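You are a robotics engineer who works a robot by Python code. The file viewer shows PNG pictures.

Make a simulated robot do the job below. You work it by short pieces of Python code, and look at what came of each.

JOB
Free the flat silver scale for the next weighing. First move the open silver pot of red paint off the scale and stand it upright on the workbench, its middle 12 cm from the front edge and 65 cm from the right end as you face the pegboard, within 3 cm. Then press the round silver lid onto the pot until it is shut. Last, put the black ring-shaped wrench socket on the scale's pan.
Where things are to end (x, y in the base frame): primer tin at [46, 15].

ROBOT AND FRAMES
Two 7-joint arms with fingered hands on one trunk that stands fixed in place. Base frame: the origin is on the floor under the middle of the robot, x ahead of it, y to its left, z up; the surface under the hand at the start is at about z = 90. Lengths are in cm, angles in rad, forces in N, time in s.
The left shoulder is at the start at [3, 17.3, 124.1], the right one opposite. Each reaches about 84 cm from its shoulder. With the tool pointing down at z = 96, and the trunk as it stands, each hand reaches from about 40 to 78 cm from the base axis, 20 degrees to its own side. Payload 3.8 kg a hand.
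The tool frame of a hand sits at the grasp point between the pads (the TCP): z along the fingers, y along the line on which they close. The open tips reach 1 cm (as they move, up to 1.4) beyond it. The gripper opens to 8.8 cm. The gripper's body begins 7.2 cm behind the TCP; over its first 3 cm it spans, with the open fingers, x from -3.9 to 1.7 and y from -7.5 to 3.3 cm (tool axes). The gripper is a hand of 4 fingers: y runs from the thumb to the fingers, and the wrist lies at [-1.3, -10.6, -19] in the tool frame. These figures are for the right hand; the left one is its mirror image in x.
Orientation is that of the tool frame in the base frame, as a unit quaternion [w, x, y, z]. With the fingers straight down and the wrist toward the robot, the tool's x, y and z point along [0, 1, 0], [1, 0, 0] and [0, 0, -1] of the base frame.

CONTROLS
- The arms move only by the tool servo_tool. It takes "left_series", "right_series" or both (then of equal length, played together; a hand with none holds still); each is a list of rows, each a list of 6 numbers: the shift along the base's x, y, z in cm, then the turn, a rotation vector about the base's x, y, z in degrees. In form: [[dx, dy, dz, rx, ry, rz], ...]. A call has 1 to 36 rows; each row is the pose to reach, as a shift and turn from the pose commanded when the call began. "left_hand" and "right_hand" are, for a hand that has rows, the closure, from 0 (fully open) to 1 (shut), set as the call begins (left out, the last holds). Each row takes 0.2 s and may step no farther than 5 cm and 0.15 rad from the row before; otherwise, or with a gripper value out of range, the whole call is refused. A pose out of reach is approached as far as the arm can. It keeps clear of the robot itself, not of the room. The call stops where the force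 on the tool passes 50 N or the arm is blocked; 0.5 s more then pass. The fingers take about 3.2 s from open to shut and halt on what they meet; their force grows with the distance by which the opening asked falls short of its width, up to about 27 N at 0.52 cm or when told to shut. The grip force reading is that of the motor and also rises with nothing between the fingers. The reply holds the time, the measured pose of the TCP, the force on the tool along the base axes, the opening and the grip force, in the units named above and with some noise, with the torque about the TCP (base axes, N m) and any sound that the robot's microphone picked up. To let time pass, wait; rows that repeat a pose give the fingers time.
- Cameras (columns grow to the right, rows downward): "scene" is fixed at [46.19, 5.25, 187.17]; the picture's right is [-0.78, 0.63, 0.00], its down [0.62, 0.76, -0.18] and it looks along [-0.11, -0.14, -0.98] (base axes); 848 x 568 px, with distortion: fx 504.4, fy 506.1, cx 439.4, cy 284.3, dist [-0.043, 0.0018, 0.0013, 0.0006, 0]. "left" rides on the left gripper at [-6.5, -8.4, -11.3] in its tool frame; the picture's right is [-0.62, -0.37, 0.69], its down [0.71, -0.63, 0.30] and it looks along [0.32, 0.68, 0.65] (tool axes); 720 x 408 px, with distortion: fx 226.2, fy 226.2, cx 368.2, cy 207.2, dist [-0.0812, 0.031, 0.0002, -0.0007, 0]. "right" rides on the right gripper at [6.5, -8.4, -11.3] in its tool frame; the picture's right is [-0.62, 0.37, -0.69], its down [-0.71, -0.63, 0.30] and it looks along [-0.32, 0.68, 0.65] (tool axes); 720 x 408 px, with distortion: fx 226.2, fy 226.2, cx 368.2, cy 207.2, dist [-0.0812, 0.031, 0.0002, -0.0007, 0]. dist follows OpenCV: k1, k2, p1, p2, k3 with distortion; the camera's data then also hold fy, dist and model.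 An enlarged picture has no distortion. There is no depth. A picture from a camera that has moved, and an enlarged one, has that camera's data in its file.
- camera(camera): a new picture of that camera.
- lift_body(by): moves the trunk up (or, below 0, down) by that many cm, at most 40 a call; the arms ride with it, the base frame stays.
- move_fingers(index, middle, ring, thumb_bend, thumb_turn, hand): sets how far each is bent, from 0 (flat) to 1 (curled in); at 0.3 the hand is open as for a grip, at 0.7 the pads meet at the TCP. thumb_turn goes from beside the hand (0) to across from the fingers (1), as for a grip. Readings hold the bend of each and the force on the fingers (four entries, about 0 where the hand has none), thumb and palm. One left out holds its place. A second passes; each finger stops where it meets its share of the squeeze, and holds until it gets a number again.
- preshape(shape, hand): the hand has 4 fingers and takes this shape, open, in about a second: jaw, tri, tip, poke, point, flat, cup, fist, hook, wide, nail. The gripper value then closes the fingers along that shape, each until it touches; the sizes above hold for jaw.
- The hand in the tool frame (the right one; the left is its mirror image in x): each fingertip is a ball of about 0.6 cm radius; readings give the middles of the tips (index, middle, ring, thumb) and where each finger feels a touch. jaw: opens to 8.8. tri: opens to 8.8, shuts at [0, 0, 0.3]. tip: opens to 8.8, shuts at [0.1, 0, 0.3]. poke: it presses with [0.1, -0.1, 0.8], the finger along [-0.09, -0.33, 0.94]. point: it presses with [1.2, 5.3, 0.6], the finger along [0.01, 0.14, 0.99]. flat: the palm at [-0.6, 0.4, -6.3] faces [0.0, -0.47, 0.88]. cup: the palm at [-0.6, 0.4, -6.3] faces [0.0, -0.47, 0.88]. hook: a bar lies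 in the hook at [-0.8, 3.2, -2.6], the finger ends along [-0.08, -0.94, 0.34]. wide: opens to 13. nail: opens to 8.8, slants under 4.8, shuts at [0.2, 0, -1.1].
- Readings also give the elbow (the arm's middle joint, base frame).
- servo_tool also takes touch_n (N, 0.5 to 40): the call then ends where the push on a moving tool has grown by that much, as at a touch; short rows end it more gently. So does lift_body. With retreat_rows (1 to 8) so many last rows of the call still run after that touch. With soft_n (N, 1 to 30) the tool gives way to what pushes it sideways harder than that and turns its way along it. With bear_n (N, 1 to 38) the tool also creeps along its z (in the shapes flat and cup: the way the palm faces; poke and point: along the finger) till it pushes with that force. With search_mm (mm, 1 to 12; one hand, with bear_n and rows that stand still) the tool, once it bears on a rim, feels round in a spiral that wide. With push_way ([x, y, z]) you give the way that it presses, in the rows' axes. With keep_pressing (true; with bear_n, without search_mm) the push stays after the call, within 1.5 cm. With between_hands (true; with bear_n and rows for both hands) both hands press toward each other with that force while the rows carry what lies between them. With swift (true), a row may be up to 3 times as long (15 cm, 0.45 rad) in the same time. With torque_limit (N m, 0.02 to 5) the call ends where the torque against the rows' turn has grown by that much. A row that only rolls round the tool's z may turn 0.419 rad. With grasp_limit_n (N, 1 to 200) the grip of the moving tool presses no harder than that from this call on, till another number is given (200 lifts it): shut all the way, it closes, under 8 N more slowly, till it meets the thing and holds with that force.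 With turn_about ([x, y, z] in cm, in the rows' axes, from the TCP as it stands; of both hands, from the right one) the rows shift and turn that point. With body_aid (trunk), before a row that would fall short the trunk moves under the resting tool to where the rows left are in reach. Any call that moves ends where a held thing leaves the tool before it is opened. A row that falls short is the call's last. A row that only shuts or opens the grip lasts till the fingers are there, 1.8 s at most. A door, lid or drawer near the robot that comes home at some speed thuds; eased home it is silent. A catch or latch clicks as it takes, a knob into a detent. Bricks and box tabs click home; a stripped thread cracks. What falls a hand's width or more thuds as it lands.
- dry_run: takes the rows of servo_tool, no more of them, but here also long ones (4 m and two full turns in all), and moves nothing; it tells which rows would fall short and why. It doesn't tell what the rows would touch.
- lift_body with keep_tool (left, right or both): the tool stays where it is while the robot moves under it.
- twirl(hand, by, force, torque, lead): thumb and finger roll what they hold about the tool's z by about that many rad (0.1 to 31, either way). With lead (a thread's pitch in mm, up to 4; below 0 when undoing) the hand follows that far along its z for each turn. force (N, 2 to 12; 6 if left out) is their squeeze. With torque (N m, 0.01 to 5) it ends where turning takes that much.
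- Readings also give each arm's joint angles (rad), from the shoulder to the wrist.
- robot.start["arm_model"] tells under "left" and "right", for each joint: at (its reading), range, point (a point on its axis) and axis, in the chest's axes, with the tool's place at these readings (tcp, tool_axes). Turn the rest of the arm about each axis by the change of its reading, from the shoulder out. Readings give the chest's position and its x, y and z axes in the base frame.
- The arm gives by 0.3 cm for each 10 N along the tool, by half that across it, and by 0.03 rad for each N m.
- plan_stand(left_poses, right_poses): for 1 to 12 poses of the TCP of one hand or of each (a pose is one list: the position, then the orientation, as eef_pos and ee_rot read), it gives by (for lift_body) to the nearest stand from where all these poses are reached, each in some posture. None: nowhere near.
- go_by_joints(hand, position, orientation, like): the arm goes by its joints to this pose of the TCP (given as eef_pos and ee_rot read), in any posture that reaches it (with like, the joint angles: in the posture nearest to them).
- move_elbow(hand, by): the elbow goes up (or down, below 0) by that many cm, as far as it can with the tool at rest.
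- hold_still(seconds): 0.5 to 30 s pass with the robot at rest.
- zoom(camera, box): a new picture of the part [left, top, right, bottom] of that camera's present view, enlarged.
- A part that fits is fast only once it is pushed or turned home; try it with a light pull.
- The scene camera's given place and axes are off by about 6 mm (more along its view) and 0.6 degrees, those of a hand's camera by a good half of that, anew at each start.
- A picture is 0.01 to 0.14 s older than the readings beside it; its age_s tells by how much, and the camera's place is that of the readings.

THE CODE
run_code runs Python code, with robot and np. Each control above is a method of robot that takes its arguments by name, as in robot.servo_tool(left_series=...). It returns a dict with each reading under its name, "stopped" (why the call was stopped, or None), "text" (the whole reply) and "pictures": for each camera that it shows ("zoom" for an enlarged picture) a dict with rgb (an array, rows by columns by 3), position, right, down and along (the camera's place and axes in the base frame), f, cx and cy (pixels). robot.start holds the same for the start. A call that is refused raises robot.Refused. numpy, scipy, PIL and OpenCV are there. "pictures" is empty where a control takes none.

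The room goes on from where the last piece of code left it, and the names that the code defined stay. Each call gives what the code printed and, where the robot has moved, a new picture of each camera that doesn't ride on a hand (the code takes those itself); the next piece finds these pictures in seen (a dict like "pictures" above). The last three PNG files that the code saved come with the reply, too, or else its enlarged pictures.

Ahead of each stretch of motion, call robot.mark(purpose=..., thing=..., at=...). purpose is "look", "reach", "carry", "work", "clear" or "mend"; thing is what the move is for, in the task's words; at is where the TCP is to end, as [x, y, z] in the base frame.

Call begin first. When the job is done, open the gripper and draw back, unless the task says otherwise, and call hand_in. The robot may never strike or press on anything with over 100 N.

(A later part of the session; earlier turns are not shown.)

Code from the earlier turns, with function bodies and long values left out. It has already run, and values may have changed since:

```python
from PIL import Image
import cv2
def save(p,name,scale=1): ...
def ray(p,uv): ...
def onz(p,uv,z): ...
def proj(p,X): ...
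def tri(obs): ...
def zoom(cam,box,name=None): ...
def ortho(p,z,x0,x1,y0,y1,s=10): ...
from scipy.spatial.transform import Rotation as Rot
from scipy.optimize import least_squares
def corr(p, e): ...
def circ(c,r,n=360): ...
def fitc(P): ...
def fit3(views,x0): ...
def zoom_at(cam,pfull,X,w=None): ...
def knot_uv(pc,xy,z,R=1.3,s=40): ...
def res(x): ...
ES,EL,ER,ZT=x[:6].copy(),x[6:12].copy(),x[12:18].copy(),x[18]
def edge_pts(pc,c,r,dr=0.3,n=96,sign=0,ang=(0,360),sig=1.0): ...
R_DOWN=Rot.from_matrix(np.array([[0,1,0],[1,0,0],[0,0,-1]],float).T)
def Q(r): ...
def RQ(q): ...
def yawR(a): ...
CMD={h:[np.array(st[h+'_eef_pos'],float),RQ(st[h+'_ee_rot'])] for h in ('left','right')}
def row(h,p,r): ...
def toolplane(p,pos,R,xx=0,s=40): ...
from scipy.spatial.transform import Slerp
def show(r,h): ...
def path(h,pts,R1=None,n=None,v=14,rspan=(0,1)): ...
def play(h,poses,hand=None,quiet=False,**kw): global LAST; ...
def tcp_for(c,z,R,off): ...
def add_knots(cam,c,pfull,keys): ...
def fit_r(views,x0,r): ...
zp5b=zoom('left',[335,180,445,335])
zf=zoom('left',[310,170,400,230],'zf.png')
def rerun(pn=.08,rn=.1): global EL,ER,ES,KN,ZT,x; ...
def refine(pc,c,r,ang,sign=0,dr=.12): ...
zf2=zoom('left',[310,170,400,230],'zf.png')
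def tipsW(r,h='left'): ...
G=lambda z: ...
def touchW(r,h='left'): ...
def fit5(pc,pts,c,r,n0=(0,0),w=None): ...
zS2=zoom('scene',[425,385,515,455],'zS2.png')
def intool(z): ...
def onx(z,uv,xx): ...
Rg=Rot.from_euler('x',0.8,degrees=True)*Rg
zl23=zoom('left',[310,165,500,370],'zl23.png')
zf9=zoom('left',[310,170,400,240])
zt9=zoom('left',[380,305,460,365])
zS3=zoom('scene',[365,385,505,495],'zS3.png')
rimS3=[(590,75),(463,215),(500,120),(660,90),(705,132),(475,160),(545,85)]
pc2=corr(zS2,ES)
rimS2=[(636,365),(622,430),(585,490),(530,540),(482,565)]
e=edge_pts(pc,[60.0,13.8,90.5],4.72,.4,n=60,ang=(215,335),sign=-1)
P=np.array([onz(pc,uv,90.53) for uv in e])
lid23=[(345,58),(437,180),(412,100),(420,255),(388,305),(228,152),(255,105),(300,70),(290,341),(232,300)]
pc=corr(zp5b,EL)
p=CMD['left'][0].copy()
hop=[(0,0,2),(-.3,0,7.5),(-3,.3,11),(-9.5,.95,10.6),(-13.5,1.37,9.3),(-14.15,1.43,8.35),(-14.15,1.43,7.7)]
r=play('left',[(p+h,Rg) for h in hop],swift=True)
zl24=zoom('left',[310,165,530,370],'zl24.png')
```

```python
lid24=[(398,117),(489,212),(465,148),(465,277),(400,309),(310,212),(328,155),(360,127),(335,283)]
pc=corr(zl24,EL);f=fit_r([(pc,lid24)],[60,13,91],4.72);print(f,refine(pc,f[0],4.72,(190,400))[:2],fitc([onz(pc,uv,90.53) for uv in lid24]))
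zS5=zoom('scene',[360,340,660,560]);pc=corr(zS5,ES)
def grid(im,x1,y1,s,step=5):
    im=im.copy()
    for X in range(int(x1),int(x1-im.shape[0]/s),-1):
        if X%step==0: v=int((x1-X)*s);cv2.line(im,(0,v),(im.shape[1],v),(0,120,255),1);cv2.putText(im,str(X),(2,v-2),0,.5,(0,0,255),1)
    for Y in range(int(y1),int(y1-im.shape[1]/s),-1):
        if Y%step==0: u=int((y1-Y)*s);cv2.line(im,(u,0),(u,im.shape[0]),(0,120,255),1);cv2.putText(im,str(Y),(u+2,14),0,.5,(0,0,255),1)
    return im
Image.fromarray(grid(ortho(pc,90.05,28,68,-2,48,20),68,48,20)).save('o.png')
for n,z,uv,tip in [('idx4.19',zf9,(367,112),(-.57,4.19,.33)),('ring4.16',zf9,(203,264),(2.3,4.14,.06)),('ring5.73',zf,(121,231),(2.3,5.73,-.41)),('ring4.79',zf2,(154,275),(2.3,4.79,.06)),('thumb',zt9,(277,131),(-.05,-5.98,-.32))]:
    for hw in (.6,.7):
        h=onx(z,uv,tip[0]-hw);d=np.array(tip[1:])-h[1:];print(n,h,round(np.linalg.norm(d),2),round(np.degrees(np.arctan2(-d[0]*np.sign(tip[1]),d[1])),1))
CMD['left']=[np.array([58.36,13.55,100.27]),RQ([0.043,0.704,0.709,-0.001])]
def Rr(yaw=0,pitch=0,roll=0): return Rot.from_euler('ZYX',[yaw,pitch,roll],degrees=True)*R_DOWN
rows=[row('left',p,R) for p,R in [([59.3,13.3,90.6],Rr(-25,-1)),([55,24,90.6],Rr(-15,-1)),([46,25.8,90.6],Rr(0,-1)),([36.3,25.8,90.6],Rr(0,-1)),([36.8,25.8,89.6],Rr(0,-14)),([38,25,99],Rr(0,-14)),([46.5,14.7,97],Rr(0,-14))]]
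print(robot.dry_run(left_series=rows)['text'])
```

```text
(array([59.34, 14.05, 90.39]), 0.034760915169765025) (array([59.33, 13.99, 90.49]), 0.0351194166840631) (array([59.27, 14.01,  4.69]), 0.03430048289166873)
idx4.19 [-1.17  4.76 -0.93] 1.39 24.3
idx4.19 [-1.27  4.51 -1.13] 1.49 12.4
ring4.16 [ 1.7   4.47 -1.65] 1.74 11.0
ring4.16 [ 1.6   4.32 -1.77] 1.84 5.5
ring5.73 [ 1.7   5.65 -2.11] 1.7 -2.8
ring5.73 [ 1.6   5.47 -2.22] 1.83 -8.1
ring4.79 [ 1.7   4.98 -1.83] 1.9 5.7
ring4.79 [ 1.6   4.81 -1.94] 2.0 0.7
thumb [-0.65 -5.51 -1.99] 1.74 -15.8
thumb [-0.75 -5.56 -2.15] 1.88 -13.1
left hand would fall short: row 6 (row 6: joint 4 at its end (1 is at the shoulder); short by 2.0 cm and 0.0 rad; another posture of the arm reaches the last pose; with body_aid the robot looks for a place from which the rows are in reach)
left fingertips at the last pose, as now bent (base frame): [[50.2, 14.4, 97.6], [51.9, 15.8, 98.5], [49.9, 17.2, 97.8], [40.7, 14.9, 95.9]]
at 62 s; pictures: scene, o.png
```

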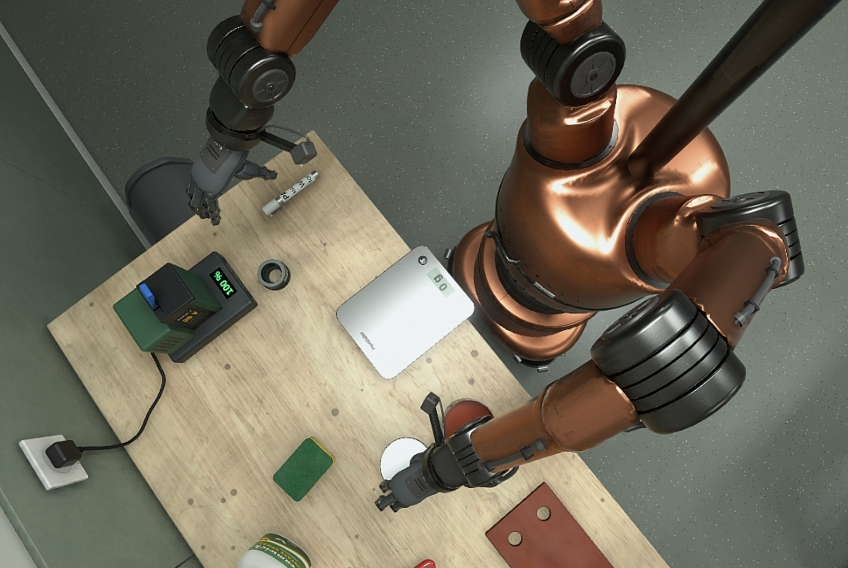

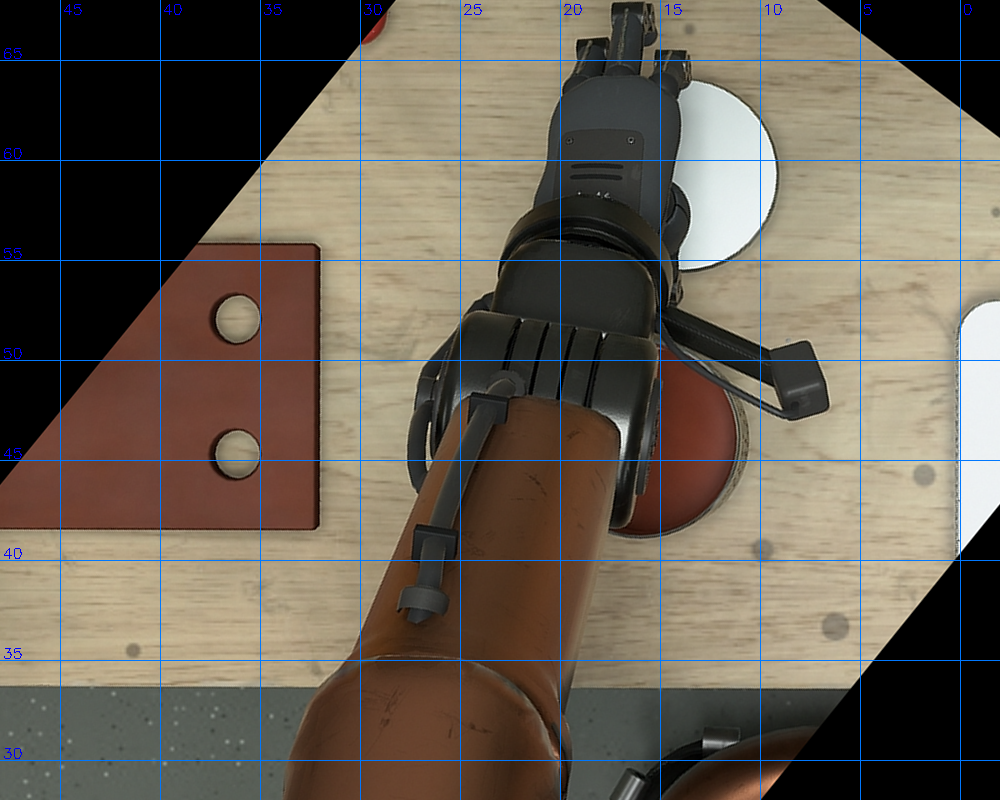

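```python
PC=np.array([46.06,15.23]);RA=10.75;L_=np.array([59.3,14.0])
d=PC-L_;hd=np.degrees(np.arctan2(d[1],d[0])-np.arcsin(RA/np.linalg.norm(d)));l1=np.sqrt(d@d-RA**2);l2=np.radians(180-hd)*RA
def lane(s):
    if s<=l1: h=hd;c=L_+s*np.array([np.cos(np.radians(h)),np.sin(np.radians(h))])
    elif s<=l1+l2: h=hd+np.degrees((s-l1)/RA);c=PC+RA*np.array([np.sin(np.radians(h)),-np.cos(np.radians(h))])
    else: h=180;c=PC+[-(s-l1-l2),RA]
    return c,h
def lane_pose(s,z=90.78,off=(0.87,-0.26)):
    c,h=lane(s);yaw=(h-180)*0.95
    return tcp_for(c,z,yawR(yaw),off),Rr(yaw,0.5,-2.6)
sE=l1+l2+(46.06-36.5);print(hd,l1,l2,sE)
ps=[lane_pose(s) for s in np.linspace(-.5,sE,12)]+[(np.array(p),Rr(0,-9,-2.6)) for p in ([37.2,25.2,90.1],[38.5,25.2,93],[42,24,98],[45,20,99.5],[46.7,14.6,97.5])]
print(robot.dry_run(left_series=[row('left',*a) for a in ps])['text'])
robot.mark(purpose='mend',thing='round silver lid',at=[float(a) for a in lane_pose(sE)[0]])
r=robot.move_fingers(index=0.29,ring=0.30,hand='left');LAST=r;show(r,'left')
```

```text
120.74744056436538 7.826110144893176 11.117136713143667 28.503246858036846
every row is in reach
left fingertips at the last pose, as now bent (base frame): [[50.4, 14.3, 97.8], [52.2, 15.7, 98.5], [50.2, 17.1, 97.9], [40.8, 14.8, 96.9]]
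t 63.4 stopped None
  eef_pos [58.24, 13.72, 100.26]
  ee_rot [0.043, 0.704, 0.709, -0.002]
  ft_force [0.1, -0.2, 0.1]
  moment [0.0, 0.03, 0.01]
  width 9.24
  grasp_force 0.1
  bend [0.3, 0.25, 0.33, 0.0, 0.97]
  finger forces [0.1, 0.1, 0.0, 0.0, 0.0, 0.1]
  fingertips [[-0.44, 5.0, 0.19], [0.94, 5.72, -0.17], [2.3, 4.75, 0.02], [-0.01, -5.66, -0.29]]
  joint angles [-0.328, 0.904, -0.461, 1.808, -0.152, -0.215, 0.22]
  + left_mean force [0.07, -0.17, -0.11]
  + right_mean force [-0.1, 0.19, 0.05]
  chest [0.08, 0.03, 124.12]
at 63 s; pictures: scene
```

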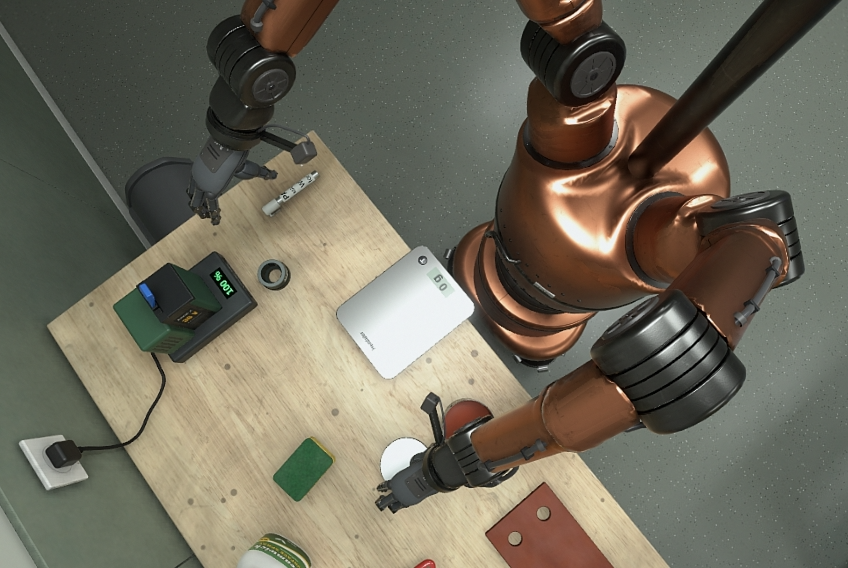

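```python
CMD['left'][0]=np.array([58.28,13.66,100.27])
OFF=(0.5,-0.32)
p,R=lane_pose(-0.5,off=OFF)
r=play('left',path('left',[p+[0,0,5],p],R,n=12,rspan=(0,.88)));print(tipsW(r),touchW(r),p)
def lid_now(c,name=None,z=90.53):
    zz=zoom('left',[310,165,510,370],name);pc=corr(zz,EL)
    e=edge_pts(pc,[c[0],c[1],z],4.72,.14,n=80,ang=(0,360));return zz,refine(pc,[c[0],c[1],z],4.72,(150,380),dr=.14)[:2]
zl25=zoom('left',[310,165,510,370],'zl25.png')
if not r['stopped'] and np.max(r['left_finger forces'])<4:
    dz=90.75-r['left_eef_pos'][2]; ZP=90.78+np.clip(dz,-.25,.25);print(ZP)
    n=12;t=np.arange(1,n+1)/n;ss=-0.5+(t*t*(3-2*t))*12.5
    r=play('left',[lane_pose(s,ZP,OFF) for s in ss]);print(tipsW(r),touchW(r),CMD['left'][0],lane(12))
    zl26=zoom('left',[310,165,510,370],'zl26.png')
```

```text
t 66.2 stopped None
  eef_pos [59.35, 13.16, 90.87]
  ee_rot [0.0, 0.957, 0.289, -0.024]
  ft_force [0.2, -0.3, -0.3]
  moment [0.01, 0.04, -0.01]
  width 9.33
  grasp_force 0.1
  bend [0.29, 0.25, 0.3, 0.02, 0.97]
  finger forces [0.3, 0.0, 0.0, 0.1, 0.2, 0.0]
  fingertips [[-0.5, 5.08, 0.21], [0.94, 5.72, -0.17], [2.27, 5.02, 0.0], [-0.01, -5.66, -0.29]]
  joint angles [0.602, 1.349, 0.77, 1.244, -0.843, 0.581, -0.784]
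  + left_touch [None, None, None, [0.0, -5.65, 0.36]]
  + left joints allow a turn about the tool's z of [0.698, -2.793]
  chest [0.07, 0.05, 124.12]
[[61.73  8.65 90.61]
 [63.3   8.92 90.92]
 [64.02 10.23 90.7 ]
 [56.22 17.87 91.24]] [None, None, None, [56.21, 17.86, 90.59]] [59.32 13.03 90.78]
90.66
t 69.0 stopped None
  eef_pos [52.51, 23.49, 90.71]
  ee_rot [0.009, 0.887, 0.462, -0.023]
  ft_force [0.3, -0.6, 2.6]
  moment [-0.04, -0.08, 0.01]
  width 9.46
  grasp_force 0.3
  bend [0.27, 0.25, 0.29, 0.02, 0.97]
  finger forces [0.2, 0.0, 1.2, 0.0, 0.0, 0.0]
  fingertips [[-0.44, 5.19, 0.11], [0.94, 5.72, -0.17], [2.22, 5.17, 0.04], [-0.01, -5.66, -0.29]]
  joint angles [0.771, 1.04, 0.513, 1.684, -0.876, 0.145, -0.414]
  + left_touch [None, None, [2.53, 5.43, 0.51], None]
  + left joints allow a turn about the tool's z of [1.92, -3.665]
  chest [0.1, 0.09, 124.03]
[[56.51 20.15 90.59]
 [57.74 20.99 90.8 ]
 [58.02 22.34 90.53]
 [47.88 26.74 91.03]] [None, None, [58.39, 22.43, 90.05], None] [52.5  23.22 90.66] (array([52.53, 23.81]), np.float64(142.99360548065297))
at 69 s; pictures: scene, zl25.png, zl26.png
```

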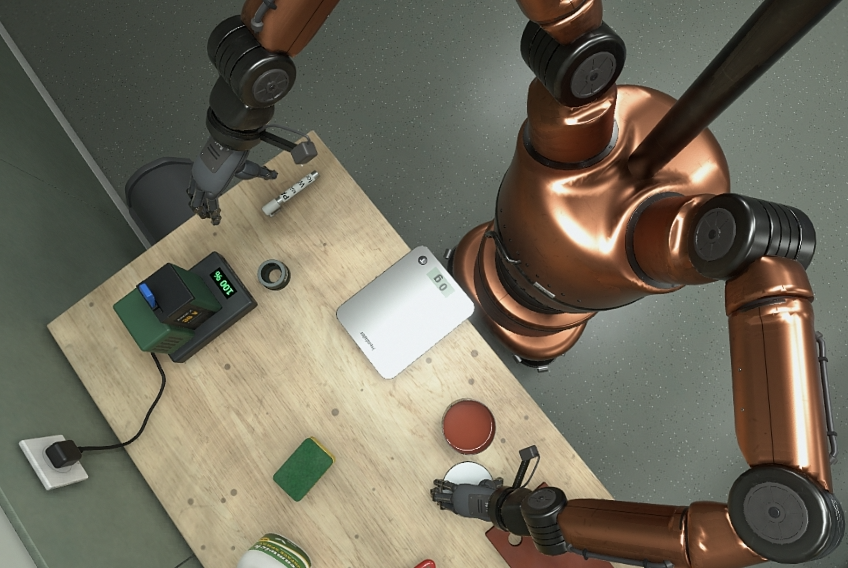

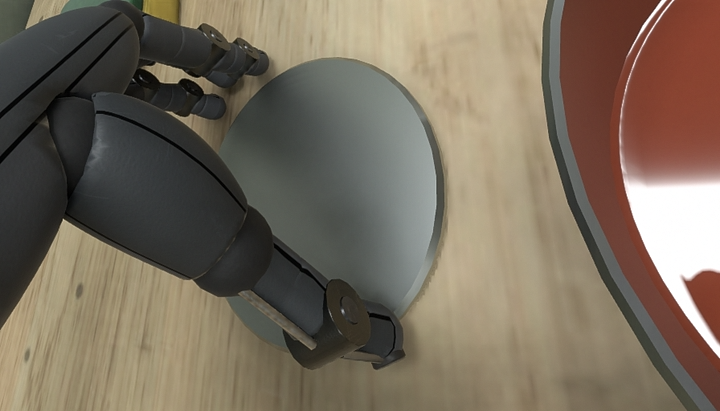

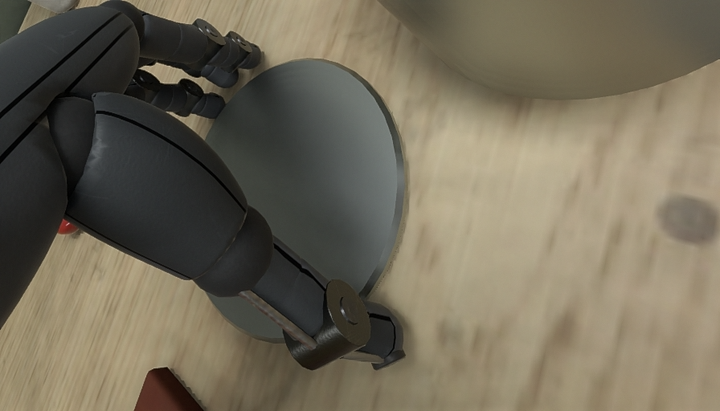

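```python
zS6=zoom('scene',[405,390,555,530],'zS6.png');pc=corr(zS6,ES)
e=edge_pts(pc,[46.06,15.23,97.5],4.5,.2,n=90,sign=1);print('pot inner',fitc([onz(pc,uv,97.5) for uv in e]))
e=edge_pts(pc,[53,24.3,90.53],4.72,.7,n=60,ang=(180,280),sign=-1);P=np.array([onz(pc,uv,90.53) for uv in e]);print('lid S',fitc(P))
lid26=[(310,61),(397,180),(372,100),(382,255),(358,292),(207,140),(232,100),(270,70),(265,338),(215,298)]
pc=corr(zl26,EL);f=fitc([onz(pc,uv,90.53) for uv in lid26]);print('lid L',fit_r([(pc,lid26)],[53,24,90.5],4.72),f)
T=tipsW(LAST);print(np.linalg.norm(T[:,:2]-f[0][:2],axis=1), RQ(LAST['left_ee_rot']).inv().apply(np.r_[f[0][:2],90.53]-LAST['left_eef_pos']))
```

```text
pot inner (array([46.03, 15.24,  4.58]), 0.0663834861776944)
lid S (array([53.16, 24.32,  4.71]), 0.00563181779369613)
lid L (array([53.08, 24.25, 90.44]), 0.05150498494312804) (array([52.99, 24.25,  4.68]), 0.04938052764416201)
[5.4  5.76 5.37 5.69] [ 0.91 -0.04  0.14]
at 69 s; pictures: zS6.png
```

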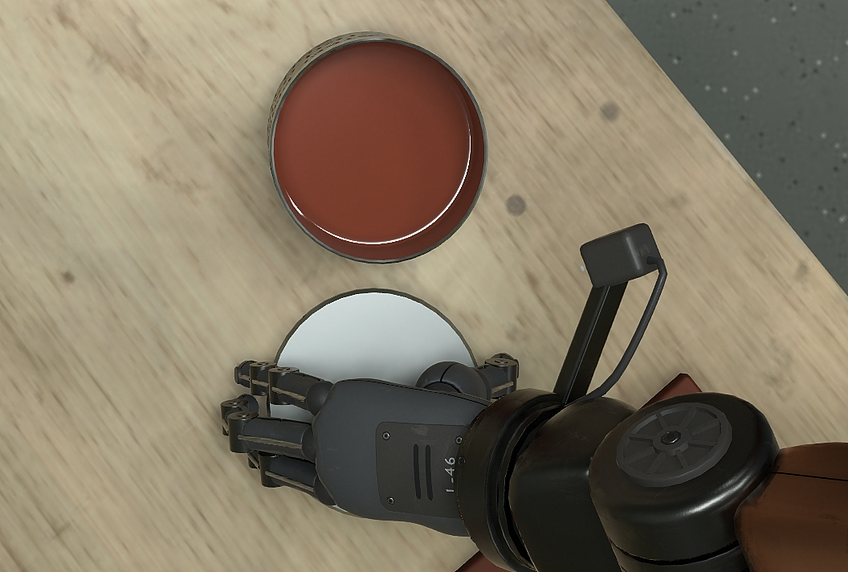

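```python
sE=l1+l2+(46.06-36.8)
n=15;t=np.arange(1,n+1)/n;ss=12+(t*t*(3-2*t))*(sE-12)
ps=[]
for s in ss:
    a=min((s-12)/5,1);ps.append(lane_pose(s,90.7,np.array(OFF)*(1-a)+np.array([1.05,-0.05])*a))
r=play('left',ps);print(tipsW(r),touchW(r),CMD['left'][0])
zl27=zoom('left',[310,165,510,370],'zl27.png')
zS7=zoom('scene',[430,385,580,525],'zS7.png')
zf10=zoom('left',[300,165,400,235]);Image.fromarray(G(zf10)).save('a.png')
```

```text
t 72.5 stopped None
  eef_pos [36.89, 25.06, 90.77]
  ee_rot [0.015, 0.708, 0.706, -0.02]
  ft_force [1.0, 0.0, -0.6]
  moment [-0.02, -0.03, -0.01]
  width 9.47
  grasp_force 0.1
  bend [0.29, 0.25, 0.3, 0.02, 0.97]
  finger forces [0.0, 0.0, 0.0, 0.0, 0.0, 0.0]
  fingertips [[-0.44, 5.19, 0.11], [0.94, 5.72, -0.17], [2.27, 5.11, -0.02], [-0.01, -5.66, -0.29]]
  joint angles [0.325, 0.822, -0.23, 2.398, -0.276, -0.791, -0.257]
  + left joints allow a turn about the tool's z of [5.585, -6.283]
  chest [0.12, 0.09, 124.03]
[[42.08 24.6  90.65]
 [42.61 25.99 90.85]
 [42.01 27.31 90.64]
 [31.23 25.08 91.1 ]] [] [36.85 24.93 90.7 ]
at 72 s; pictures: scene, zl27.png, zS7.png, a.png
```

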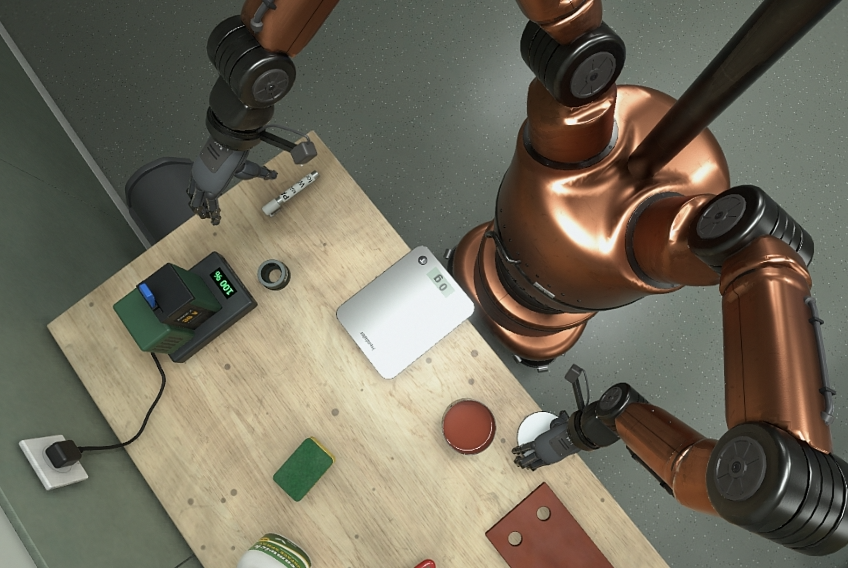

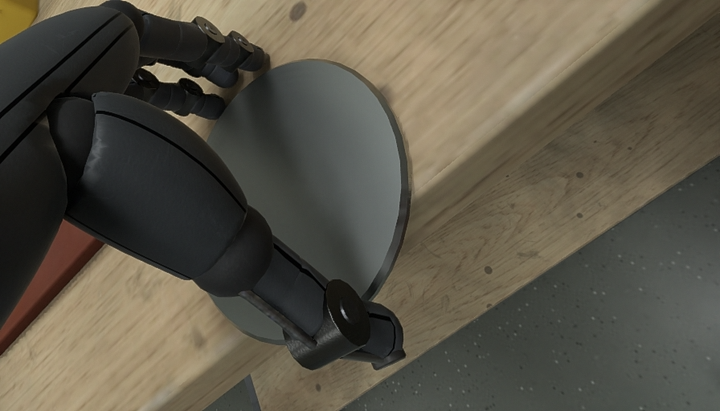

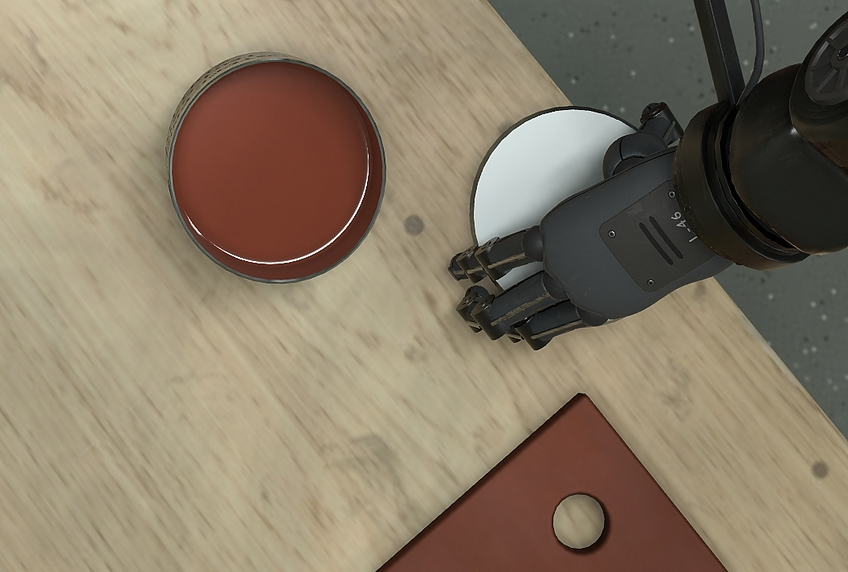

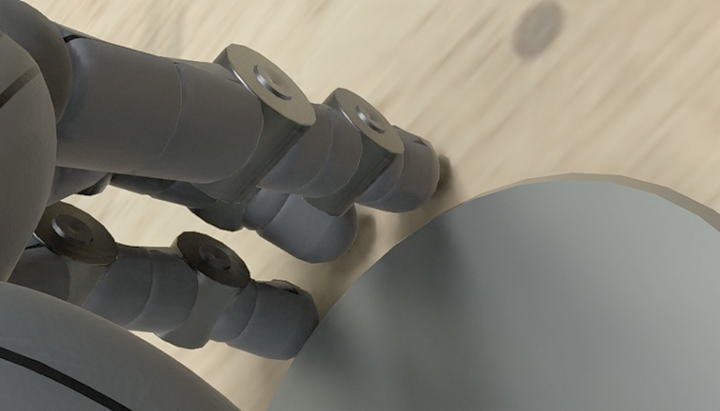

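```python
pc=corr(zS7,ES)
e=edge_pts(pc,[36.85,25.9,90.53],4.72,.7,n=60,ang=(215,330),sign=-1);P=np.array([onz(pc,uv,90.53) for uv in e]);print('lid S',fitc(P))
def about(h,pt,R1,shift,n):
    p0,R0=CMD[h];W=p0+R0.apply(pt);sl=Slerp([0,1],Rot.concatenate([R0,R1]));t=np.arange(1,n+1)/n
    return [(W+np.array(shift)*a-sl(a).apply(pt),sl(a)) for a in t*t*(3-2*t)]
Re=Rr(0,-9,-2.8)
ps=about('left',[0.9,5.15,0.05],Re,[-0.12,0.25,0.03],5)
robot.mark(purpose='reach',thing='round silver lid',at=[float(a) for a in ps[-1][0]])
r=play('left',ps,grasp_limit_n=10);print(tipsW(r),touchW(r))
zl28=zoom('left',[310,165,510,370],'zl28.png')
if np.max(r['left_finger forces'])<4:
    r=robot.move_fingers(index=0.37,ring=0.39,hand='left');LAST=r;show(r,'left');print(tipsW(r),touchW(r))
def closeups():
    a=zoom('left',[300,160,400,230]);b=zoom('left',[370,295,460,365]);Image.fromarray(np.vstack([G(a),G(b)])).save('a.png');return a,b
cu1=closeups();zl29=zoom('left',[310,165,510,370],'zl29.png')
```

```text
lid S (array([36.78, 26.2 ,  4.71]), 0.005314466110702088)
t 74.0 stopped None
  eef_pos [36.72, 25.35, 89.93]
  ee_rot [0.072, 0.707, 0.702, 0.04]
  ft_force [0.7, -0.7, 3.3]
  moment [0.0, -0.12, -0.02]
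  width 9.01
  grasp_force 1.4
  bend [0.32, 0.25, 0.3, 0.02, 0.97]
  finger forces [2.7, 0.0, 0.0, 0.0, 0.1, 0.0]
  fingertips [[-0.51, 4.68, 0.3], [0.94, 5.72, -0.17], [2.27, 5.11, -0.02], [0.02, -5.77, -0.34]]
  joint angles [0.403, 0.92, -0.243, 2.428, -0.382, -1.089, -0.267]
  + left_touch [[-0.57, 4.53, 0.62], None, None, None]
  + left joints allow a turn about the tool's z of [5.411, -6.283]
  chest [0.11, 0.06, 124.02]
[[41.38 24.81 90.4 ]
 [42.35 26.28 90.96]
 [41.79 27.6  90.66]
 [30.97 25.41 89.35]] [[41.28, 24.74, 90.06], None, None, None]
t 75.1 stopped None
  eef_pos [36.75, 25.39, 89.92]
  ee_rot [0.071, 0.708, 0.702, 0.041]
  ft_force [1.2, -0.3, 2.4]
  moment [0.06, -0.13, -0.02]
  width 9.21
  grasp_force 2.3
  bend [0.3, 0.25, 0.34, 0.0, 0.97]
  finger forces [0.4, 0.0, 3.0, 0.0, 0.9, 0.1]
  fingertips [[-0.46, 4.95, 0.2], [0.94, 5.72, -0.17], [2.51, 4.59, 0.11], [0.02, -5.77, -0.34]]
  joint angles [0.403, 0.92, -0.243, 2.426, -0.38, -1.089, -0.269]
  + left_mean force [0.25, -0.39, 1.76]
  + left_touch [[-0.52, 4.8, 0.79], None, [2.58, 4.59, 0.38], [0.07, -5.09, -1.2]]
  + right_mean force [0.18, -0.04, -0.01]
  chest [0.11, 0.08, 124.01]
[[41.66 24.9  90.52]
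 [42.38 26.31 90.95]
 [41.33 27.87 90.43]
 [31.   25.45 89.34]] [[41.61, 24.81, 89.92], None, [41.37, 27.93, 90.16], [31.54, 25.54, 90.3]]
at 75 s; pictures: scene, zl28.png, a.png, zl29.png
```

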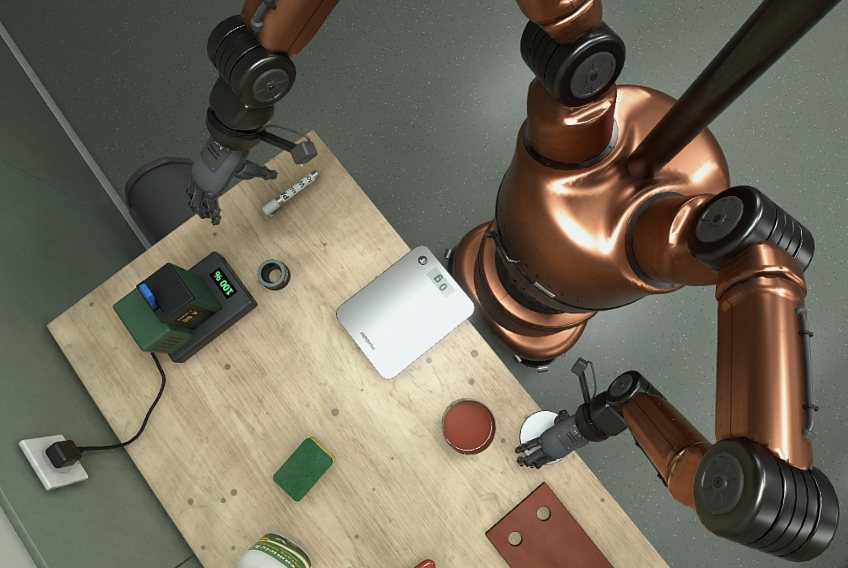

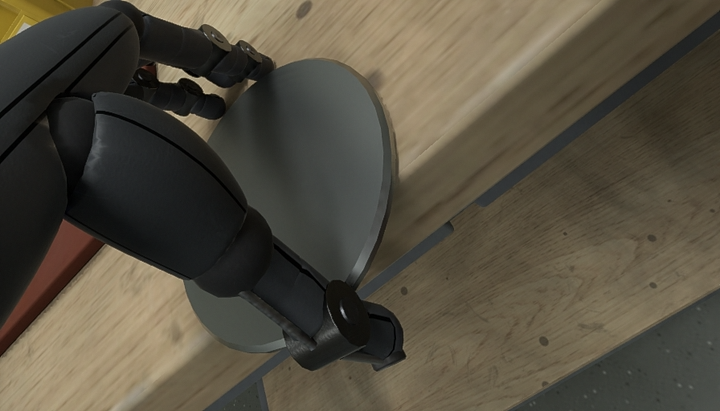

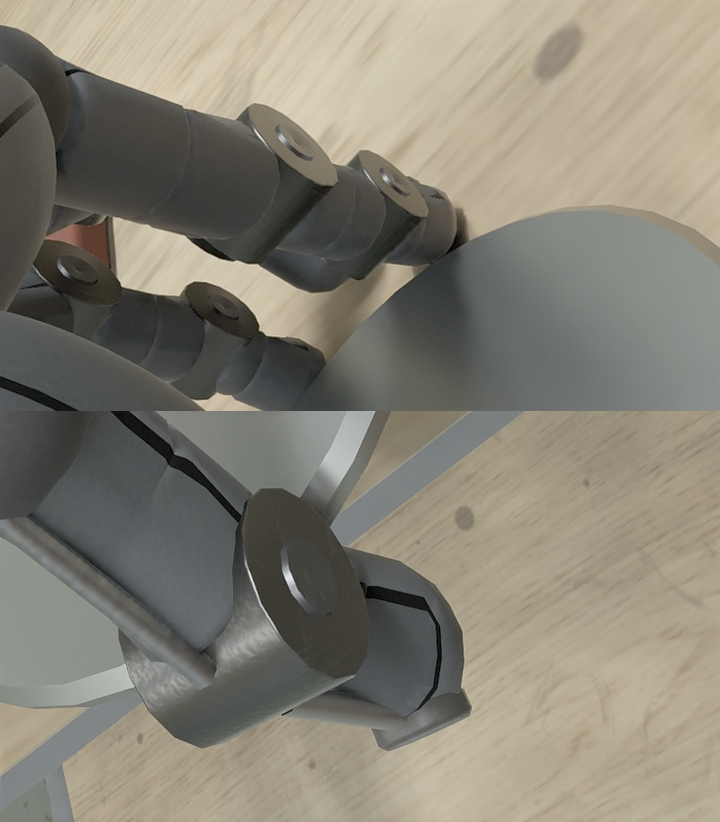

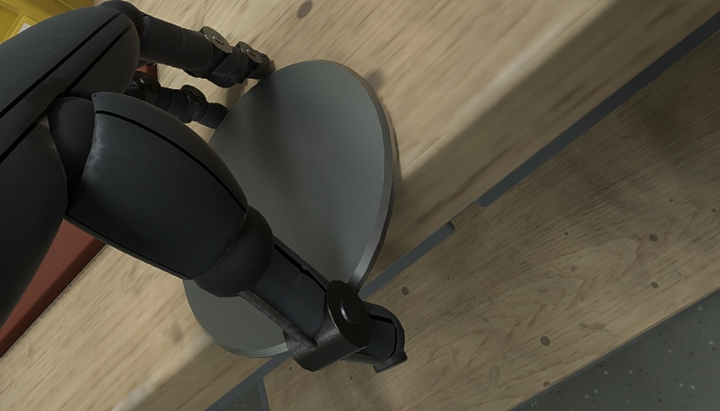

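```python
r=play('left',[(CMD['left'][0]+[0,0,.03],Re)],grasp_limit_n=14,quiet=True)
r=robot.move_fingers(index=0.39,ring=0.41,hand='left');LAST=r;show(r,'left');print(tipsW(r),touchW(r))
cu2=closeups();zl30=zoom('left',[310,165,510,370],'zl30.png')
```

```text
t 76.8 stopped None
  eef_pos [36.8, 25.43, 89.96]
  ee_rot [0.071, 0.708, 0.702, 0.041]
  ft_force [1.1, 0.1, 2.1]
  moment [0.04, -0.14, -0.01]
  width 8.92
  grasp_force 2.8
  bend [0.35, 0.25, 0.35, 0.02, 0.97]
  finger forces [1.4, 0.0, 3.1, 0.0, 2.0, 0.0]
  fingertips [[-0.46, 4.44, 0.3], [0.94, 5.72, -0.17], [2.48, 4.49, 0.15], [0.05, -5.86, -0.3]]
  joint angles [0.401, 0.92, -0.243, 2.426, -0.379, -1.087, -0.269]
  + left_mean force [0.6, -0.29, 2.07]
  + left_touch [[-0.51, 4.32, 0.63], None, [2.36, 4.42, 0.29], [0.2, -5.09, -1.36]]
  + right_mean force [0.13, -0.03, -0.1]
  chest [0.12, 0.08, 124.01]
[[41.23 24.93 90.38]
 [42.43 26.35 90.99]
 [41.29 27.88 90.42]
 [30.97 25.52 89.33]] [[41.16, 24.87, 90.04], None, [41.24, 27.75, 90.27], [31.56, 25.71, 90.49]]
at 77 s; pictures: scene, a.png, zl30.png
```

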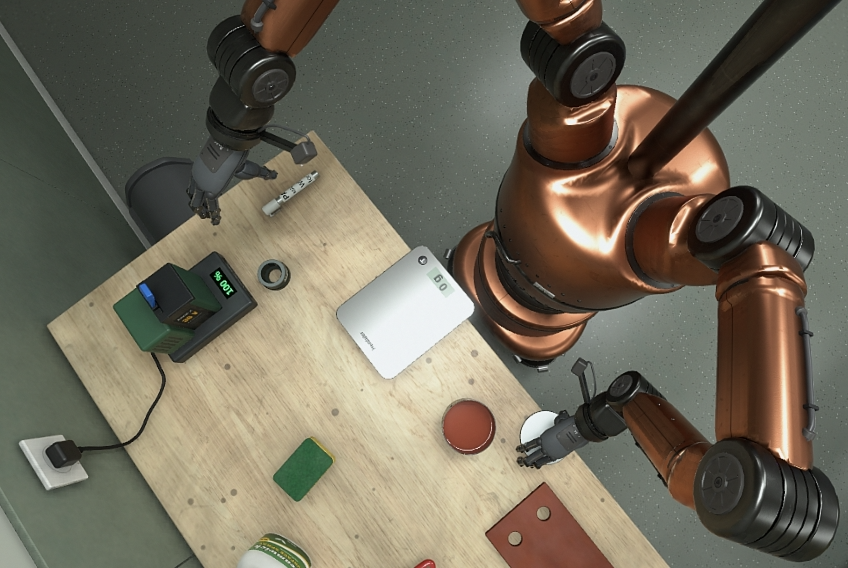

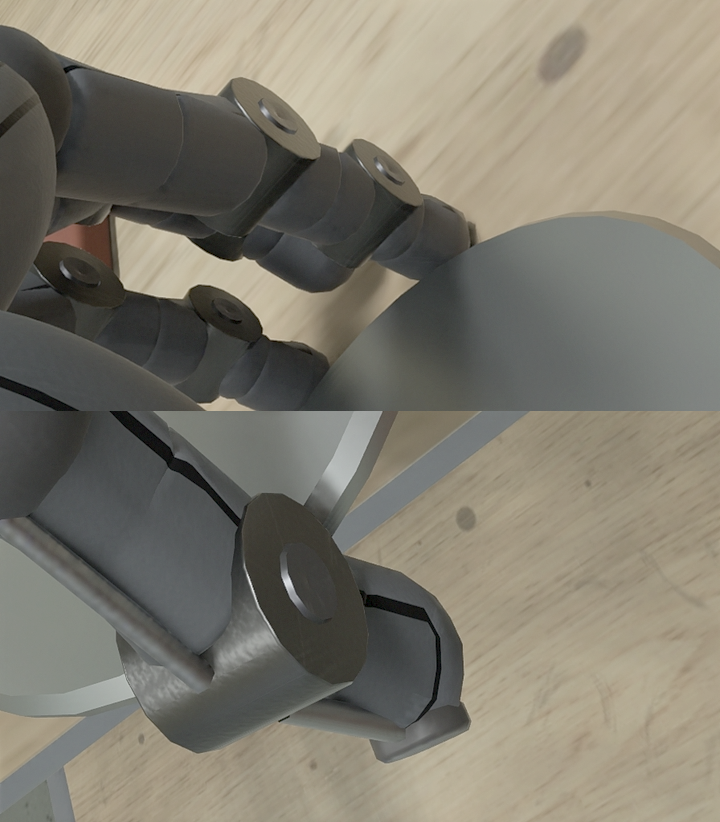

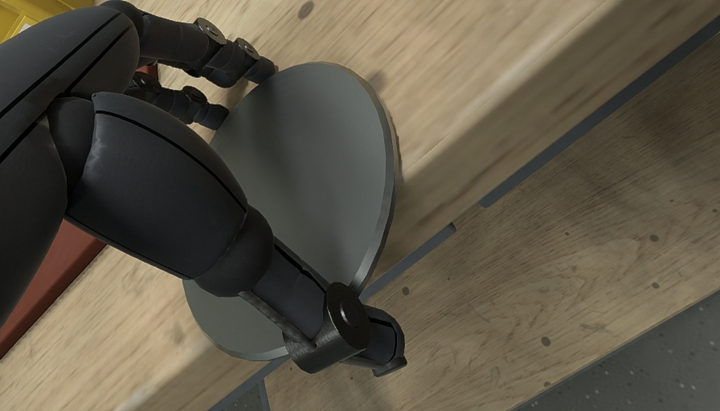

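```python
p=CMD['left'][0].copy()
r=play('left',[(p+[0,0,-d],Re) for d in (.05,.1,.15,.15)]);print(tipsW(r),touchW(r))
cu3=closeups()
```

```text
t 77.7 stopped None
  eef_pos [36.77, 25.42, 89.94]
  ee_rot [0.074, 0.706, 0.703, 0.041]
  ft_force [0.9, -0.9, 5.9]
  moment [0.08, -0.2, -0.01]
  width 8.79
  grasp_force 5.8
  bend [0.36, 0.25, 0.35, 0.04, 0.97]
  finger forces [4.0, 0.1, 4.3, 0.1, 3.3, 0.2]
  fingertips [[-0.54, 4.38, 0.29], [0.94, 5.72, -0.17], [2.48, 4.49, 0.15], [0.05, -5.86, -0.3]]
  joint angles [0.407, 0.922, -0.241, 2.426, -0.386, -1.094, -0.267]
  + left_touch [[-0.36, 4.03, 0.36], None, [2.57, 4.57, 0.5], [-0.01, -5.11, -1.35]]
  + left joints allow a turn about the tool's z of [5.411, -6.283]
  chest [0.1, 0.07, 124.02]
[[41.13 24.87 90.39]
 [42.39 26.36 90.99]
 [41.24 27.89 90.41]
 [30.94 25.49 89.28]] [[40.8, 25.04, 90.26], None, [41.38, 27.96, 90.07], [31.51, 25.48, 90.44]]
at 78 s; pictures: scene, a.png
```

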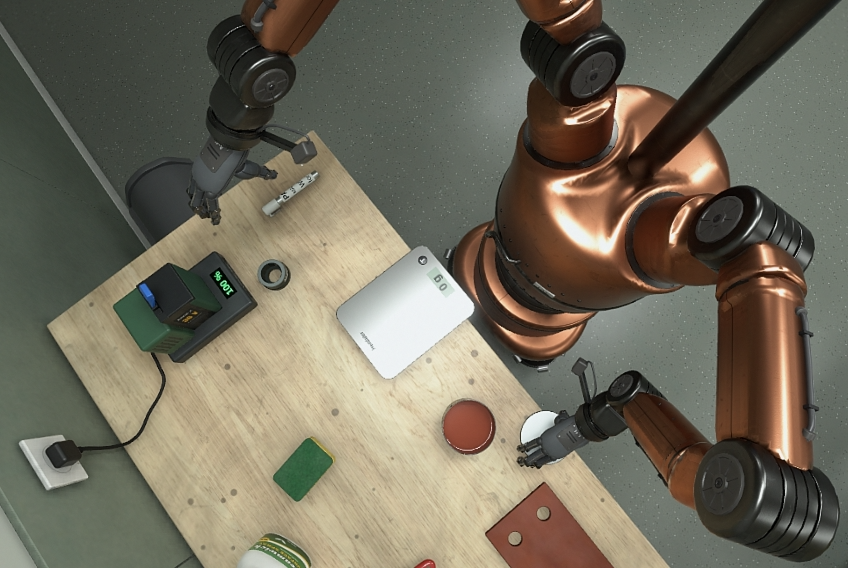

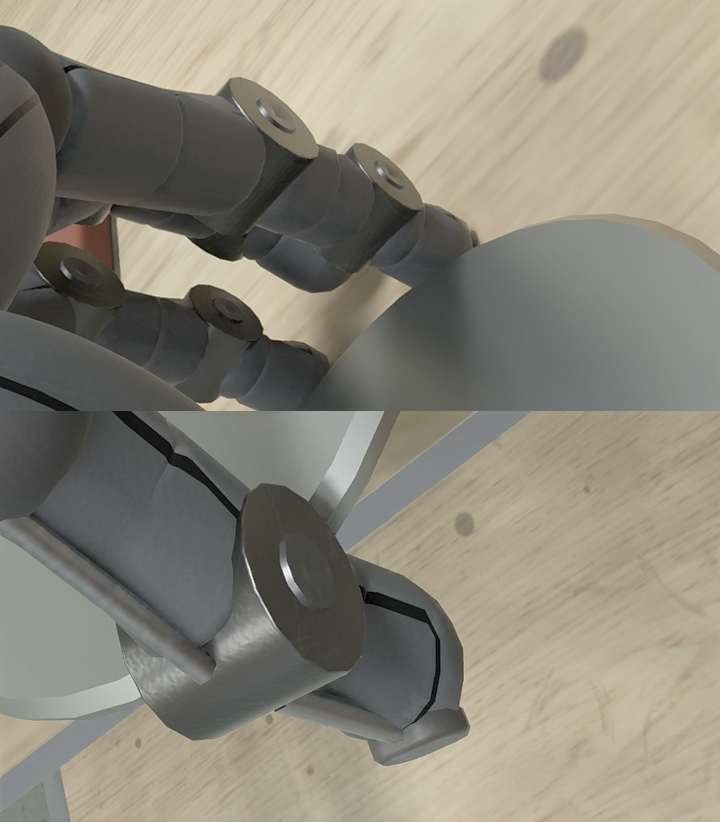

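```python
robot.mark(purpose='carry',thing='round silver lid',at=[46.5,14.6,97.3])
p=CMD['left'][0].copy()
r=play('left',[(p+[dx,0,d],Re) for dx,d in ((0,.15),(0,.3),(.1,.55),(.3,.9))]);print(tipsW(r),touchW(r))
cu4=closeups();zl31=zoom('left',[310,165,510,370],'zl31.png')
if not r['stopped']:
    r=robot.hold_still(seconds=0.6);LAST=r;show(r,'left');print(tipsW(r),touchW(r))
    cu5=closeups();zl32=zoom('left',[310,165,510,370],'zl32.png')
    Image.fromarray(np.hstack([np.vstack([G(c[0]),G(c[1])]) for c in (cu4,cu5)])).save('a.png')
```

```text
t 78.8 stopped None
  eef_pos [37.03, 25.3, 90.67]
  ee_rot [0.073, 0.707, 0.703, 0.036]
  ft_force [0.3, 0.4, -0.4]
  moment [-0.01, -0.03, -0.01]
  width 8.74
  grasp_force 5.5
  bend [0.37, 0.25, 0.36, 0.04, 0.97]
  finger forces [2.9, 0.0, 2.1, 0.1, 4.8, 0.0]
  fingertips [[-0.45, 4.3, 0.23], [0.94, 5.72, -0.17], [2.36, 4.38, 0.12], [0.05, -5.86, -0.3]]
  joint angles [0.396, 0.892, -0.239, 2.436, -0.379, -1.065, -0.26]
  + left_touch [[-0.44, 3.93, 0.24], None, [2.31, 3.99, 0.07], [0.0, -5.2, -1.27]]
  + left joints allow a turn about the tool's z of [5.411, -6.283]
  chest [0.11, 0.08, 124.01]
[[41.31 24.83 91.13]
 [42.66 26.24 91.67]
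 [41.4  27.64 91.1 ]
 [31.19 25.38 90.06]] [[40.95, 24.84, 91.06], None, [41.01, 27.6, 91.09], [31.7, 25.38, 91.12]]
t 79.4 stopped None
  eef_pos [37.05, 25.3, 90.66]
  ee_rot [0.073, 0.707, 0.703, 0.036]
  ft_force [0.2, 0.3, -0.5]
  moment [0.02, 0.01, 0.01]
  width 8.74
  grasp_force 4.5
  bend [0.37, 0.25, 0.36, 0.04, 0.97]
  finger forces [2.9, 0.0, 2.1, 0.1, 4.9, 0.1]
  fingertips [[-0.45, 4.3, 0.23], [0.94, 5.72, -0.17], [2.36, 4.38, 0.12], [0.05, -5.86, -0.3]]
  joint angles [0.396, 0.892, -0.239, 2.435, -0.379, -1.065, -0.26]
  + left_mean force [0.16, 0.37, 0.09]
  + left_touch [[-0.4, 3.93, 0.22], None, [2.33, 3.96, 0.14], [0.06, -5.21, -1.26]]
  + right_mean force [-0.1, -0.25, 0.22]
  chest [0.12, 0.09, 124.01]
[[41.33 24.83 91.12]
 [42.68 26.24 91.66]
 [41.42 27.64 91.09]
 [31.21 25.38 90.05]] [[40.96, 24.88, 91.07], None, [41.01, 27.61, 91.01], [31.71, 25.43, 91.1]]
at 79 s; pictures: scene, zl31.png, zl32.png, a.png
```

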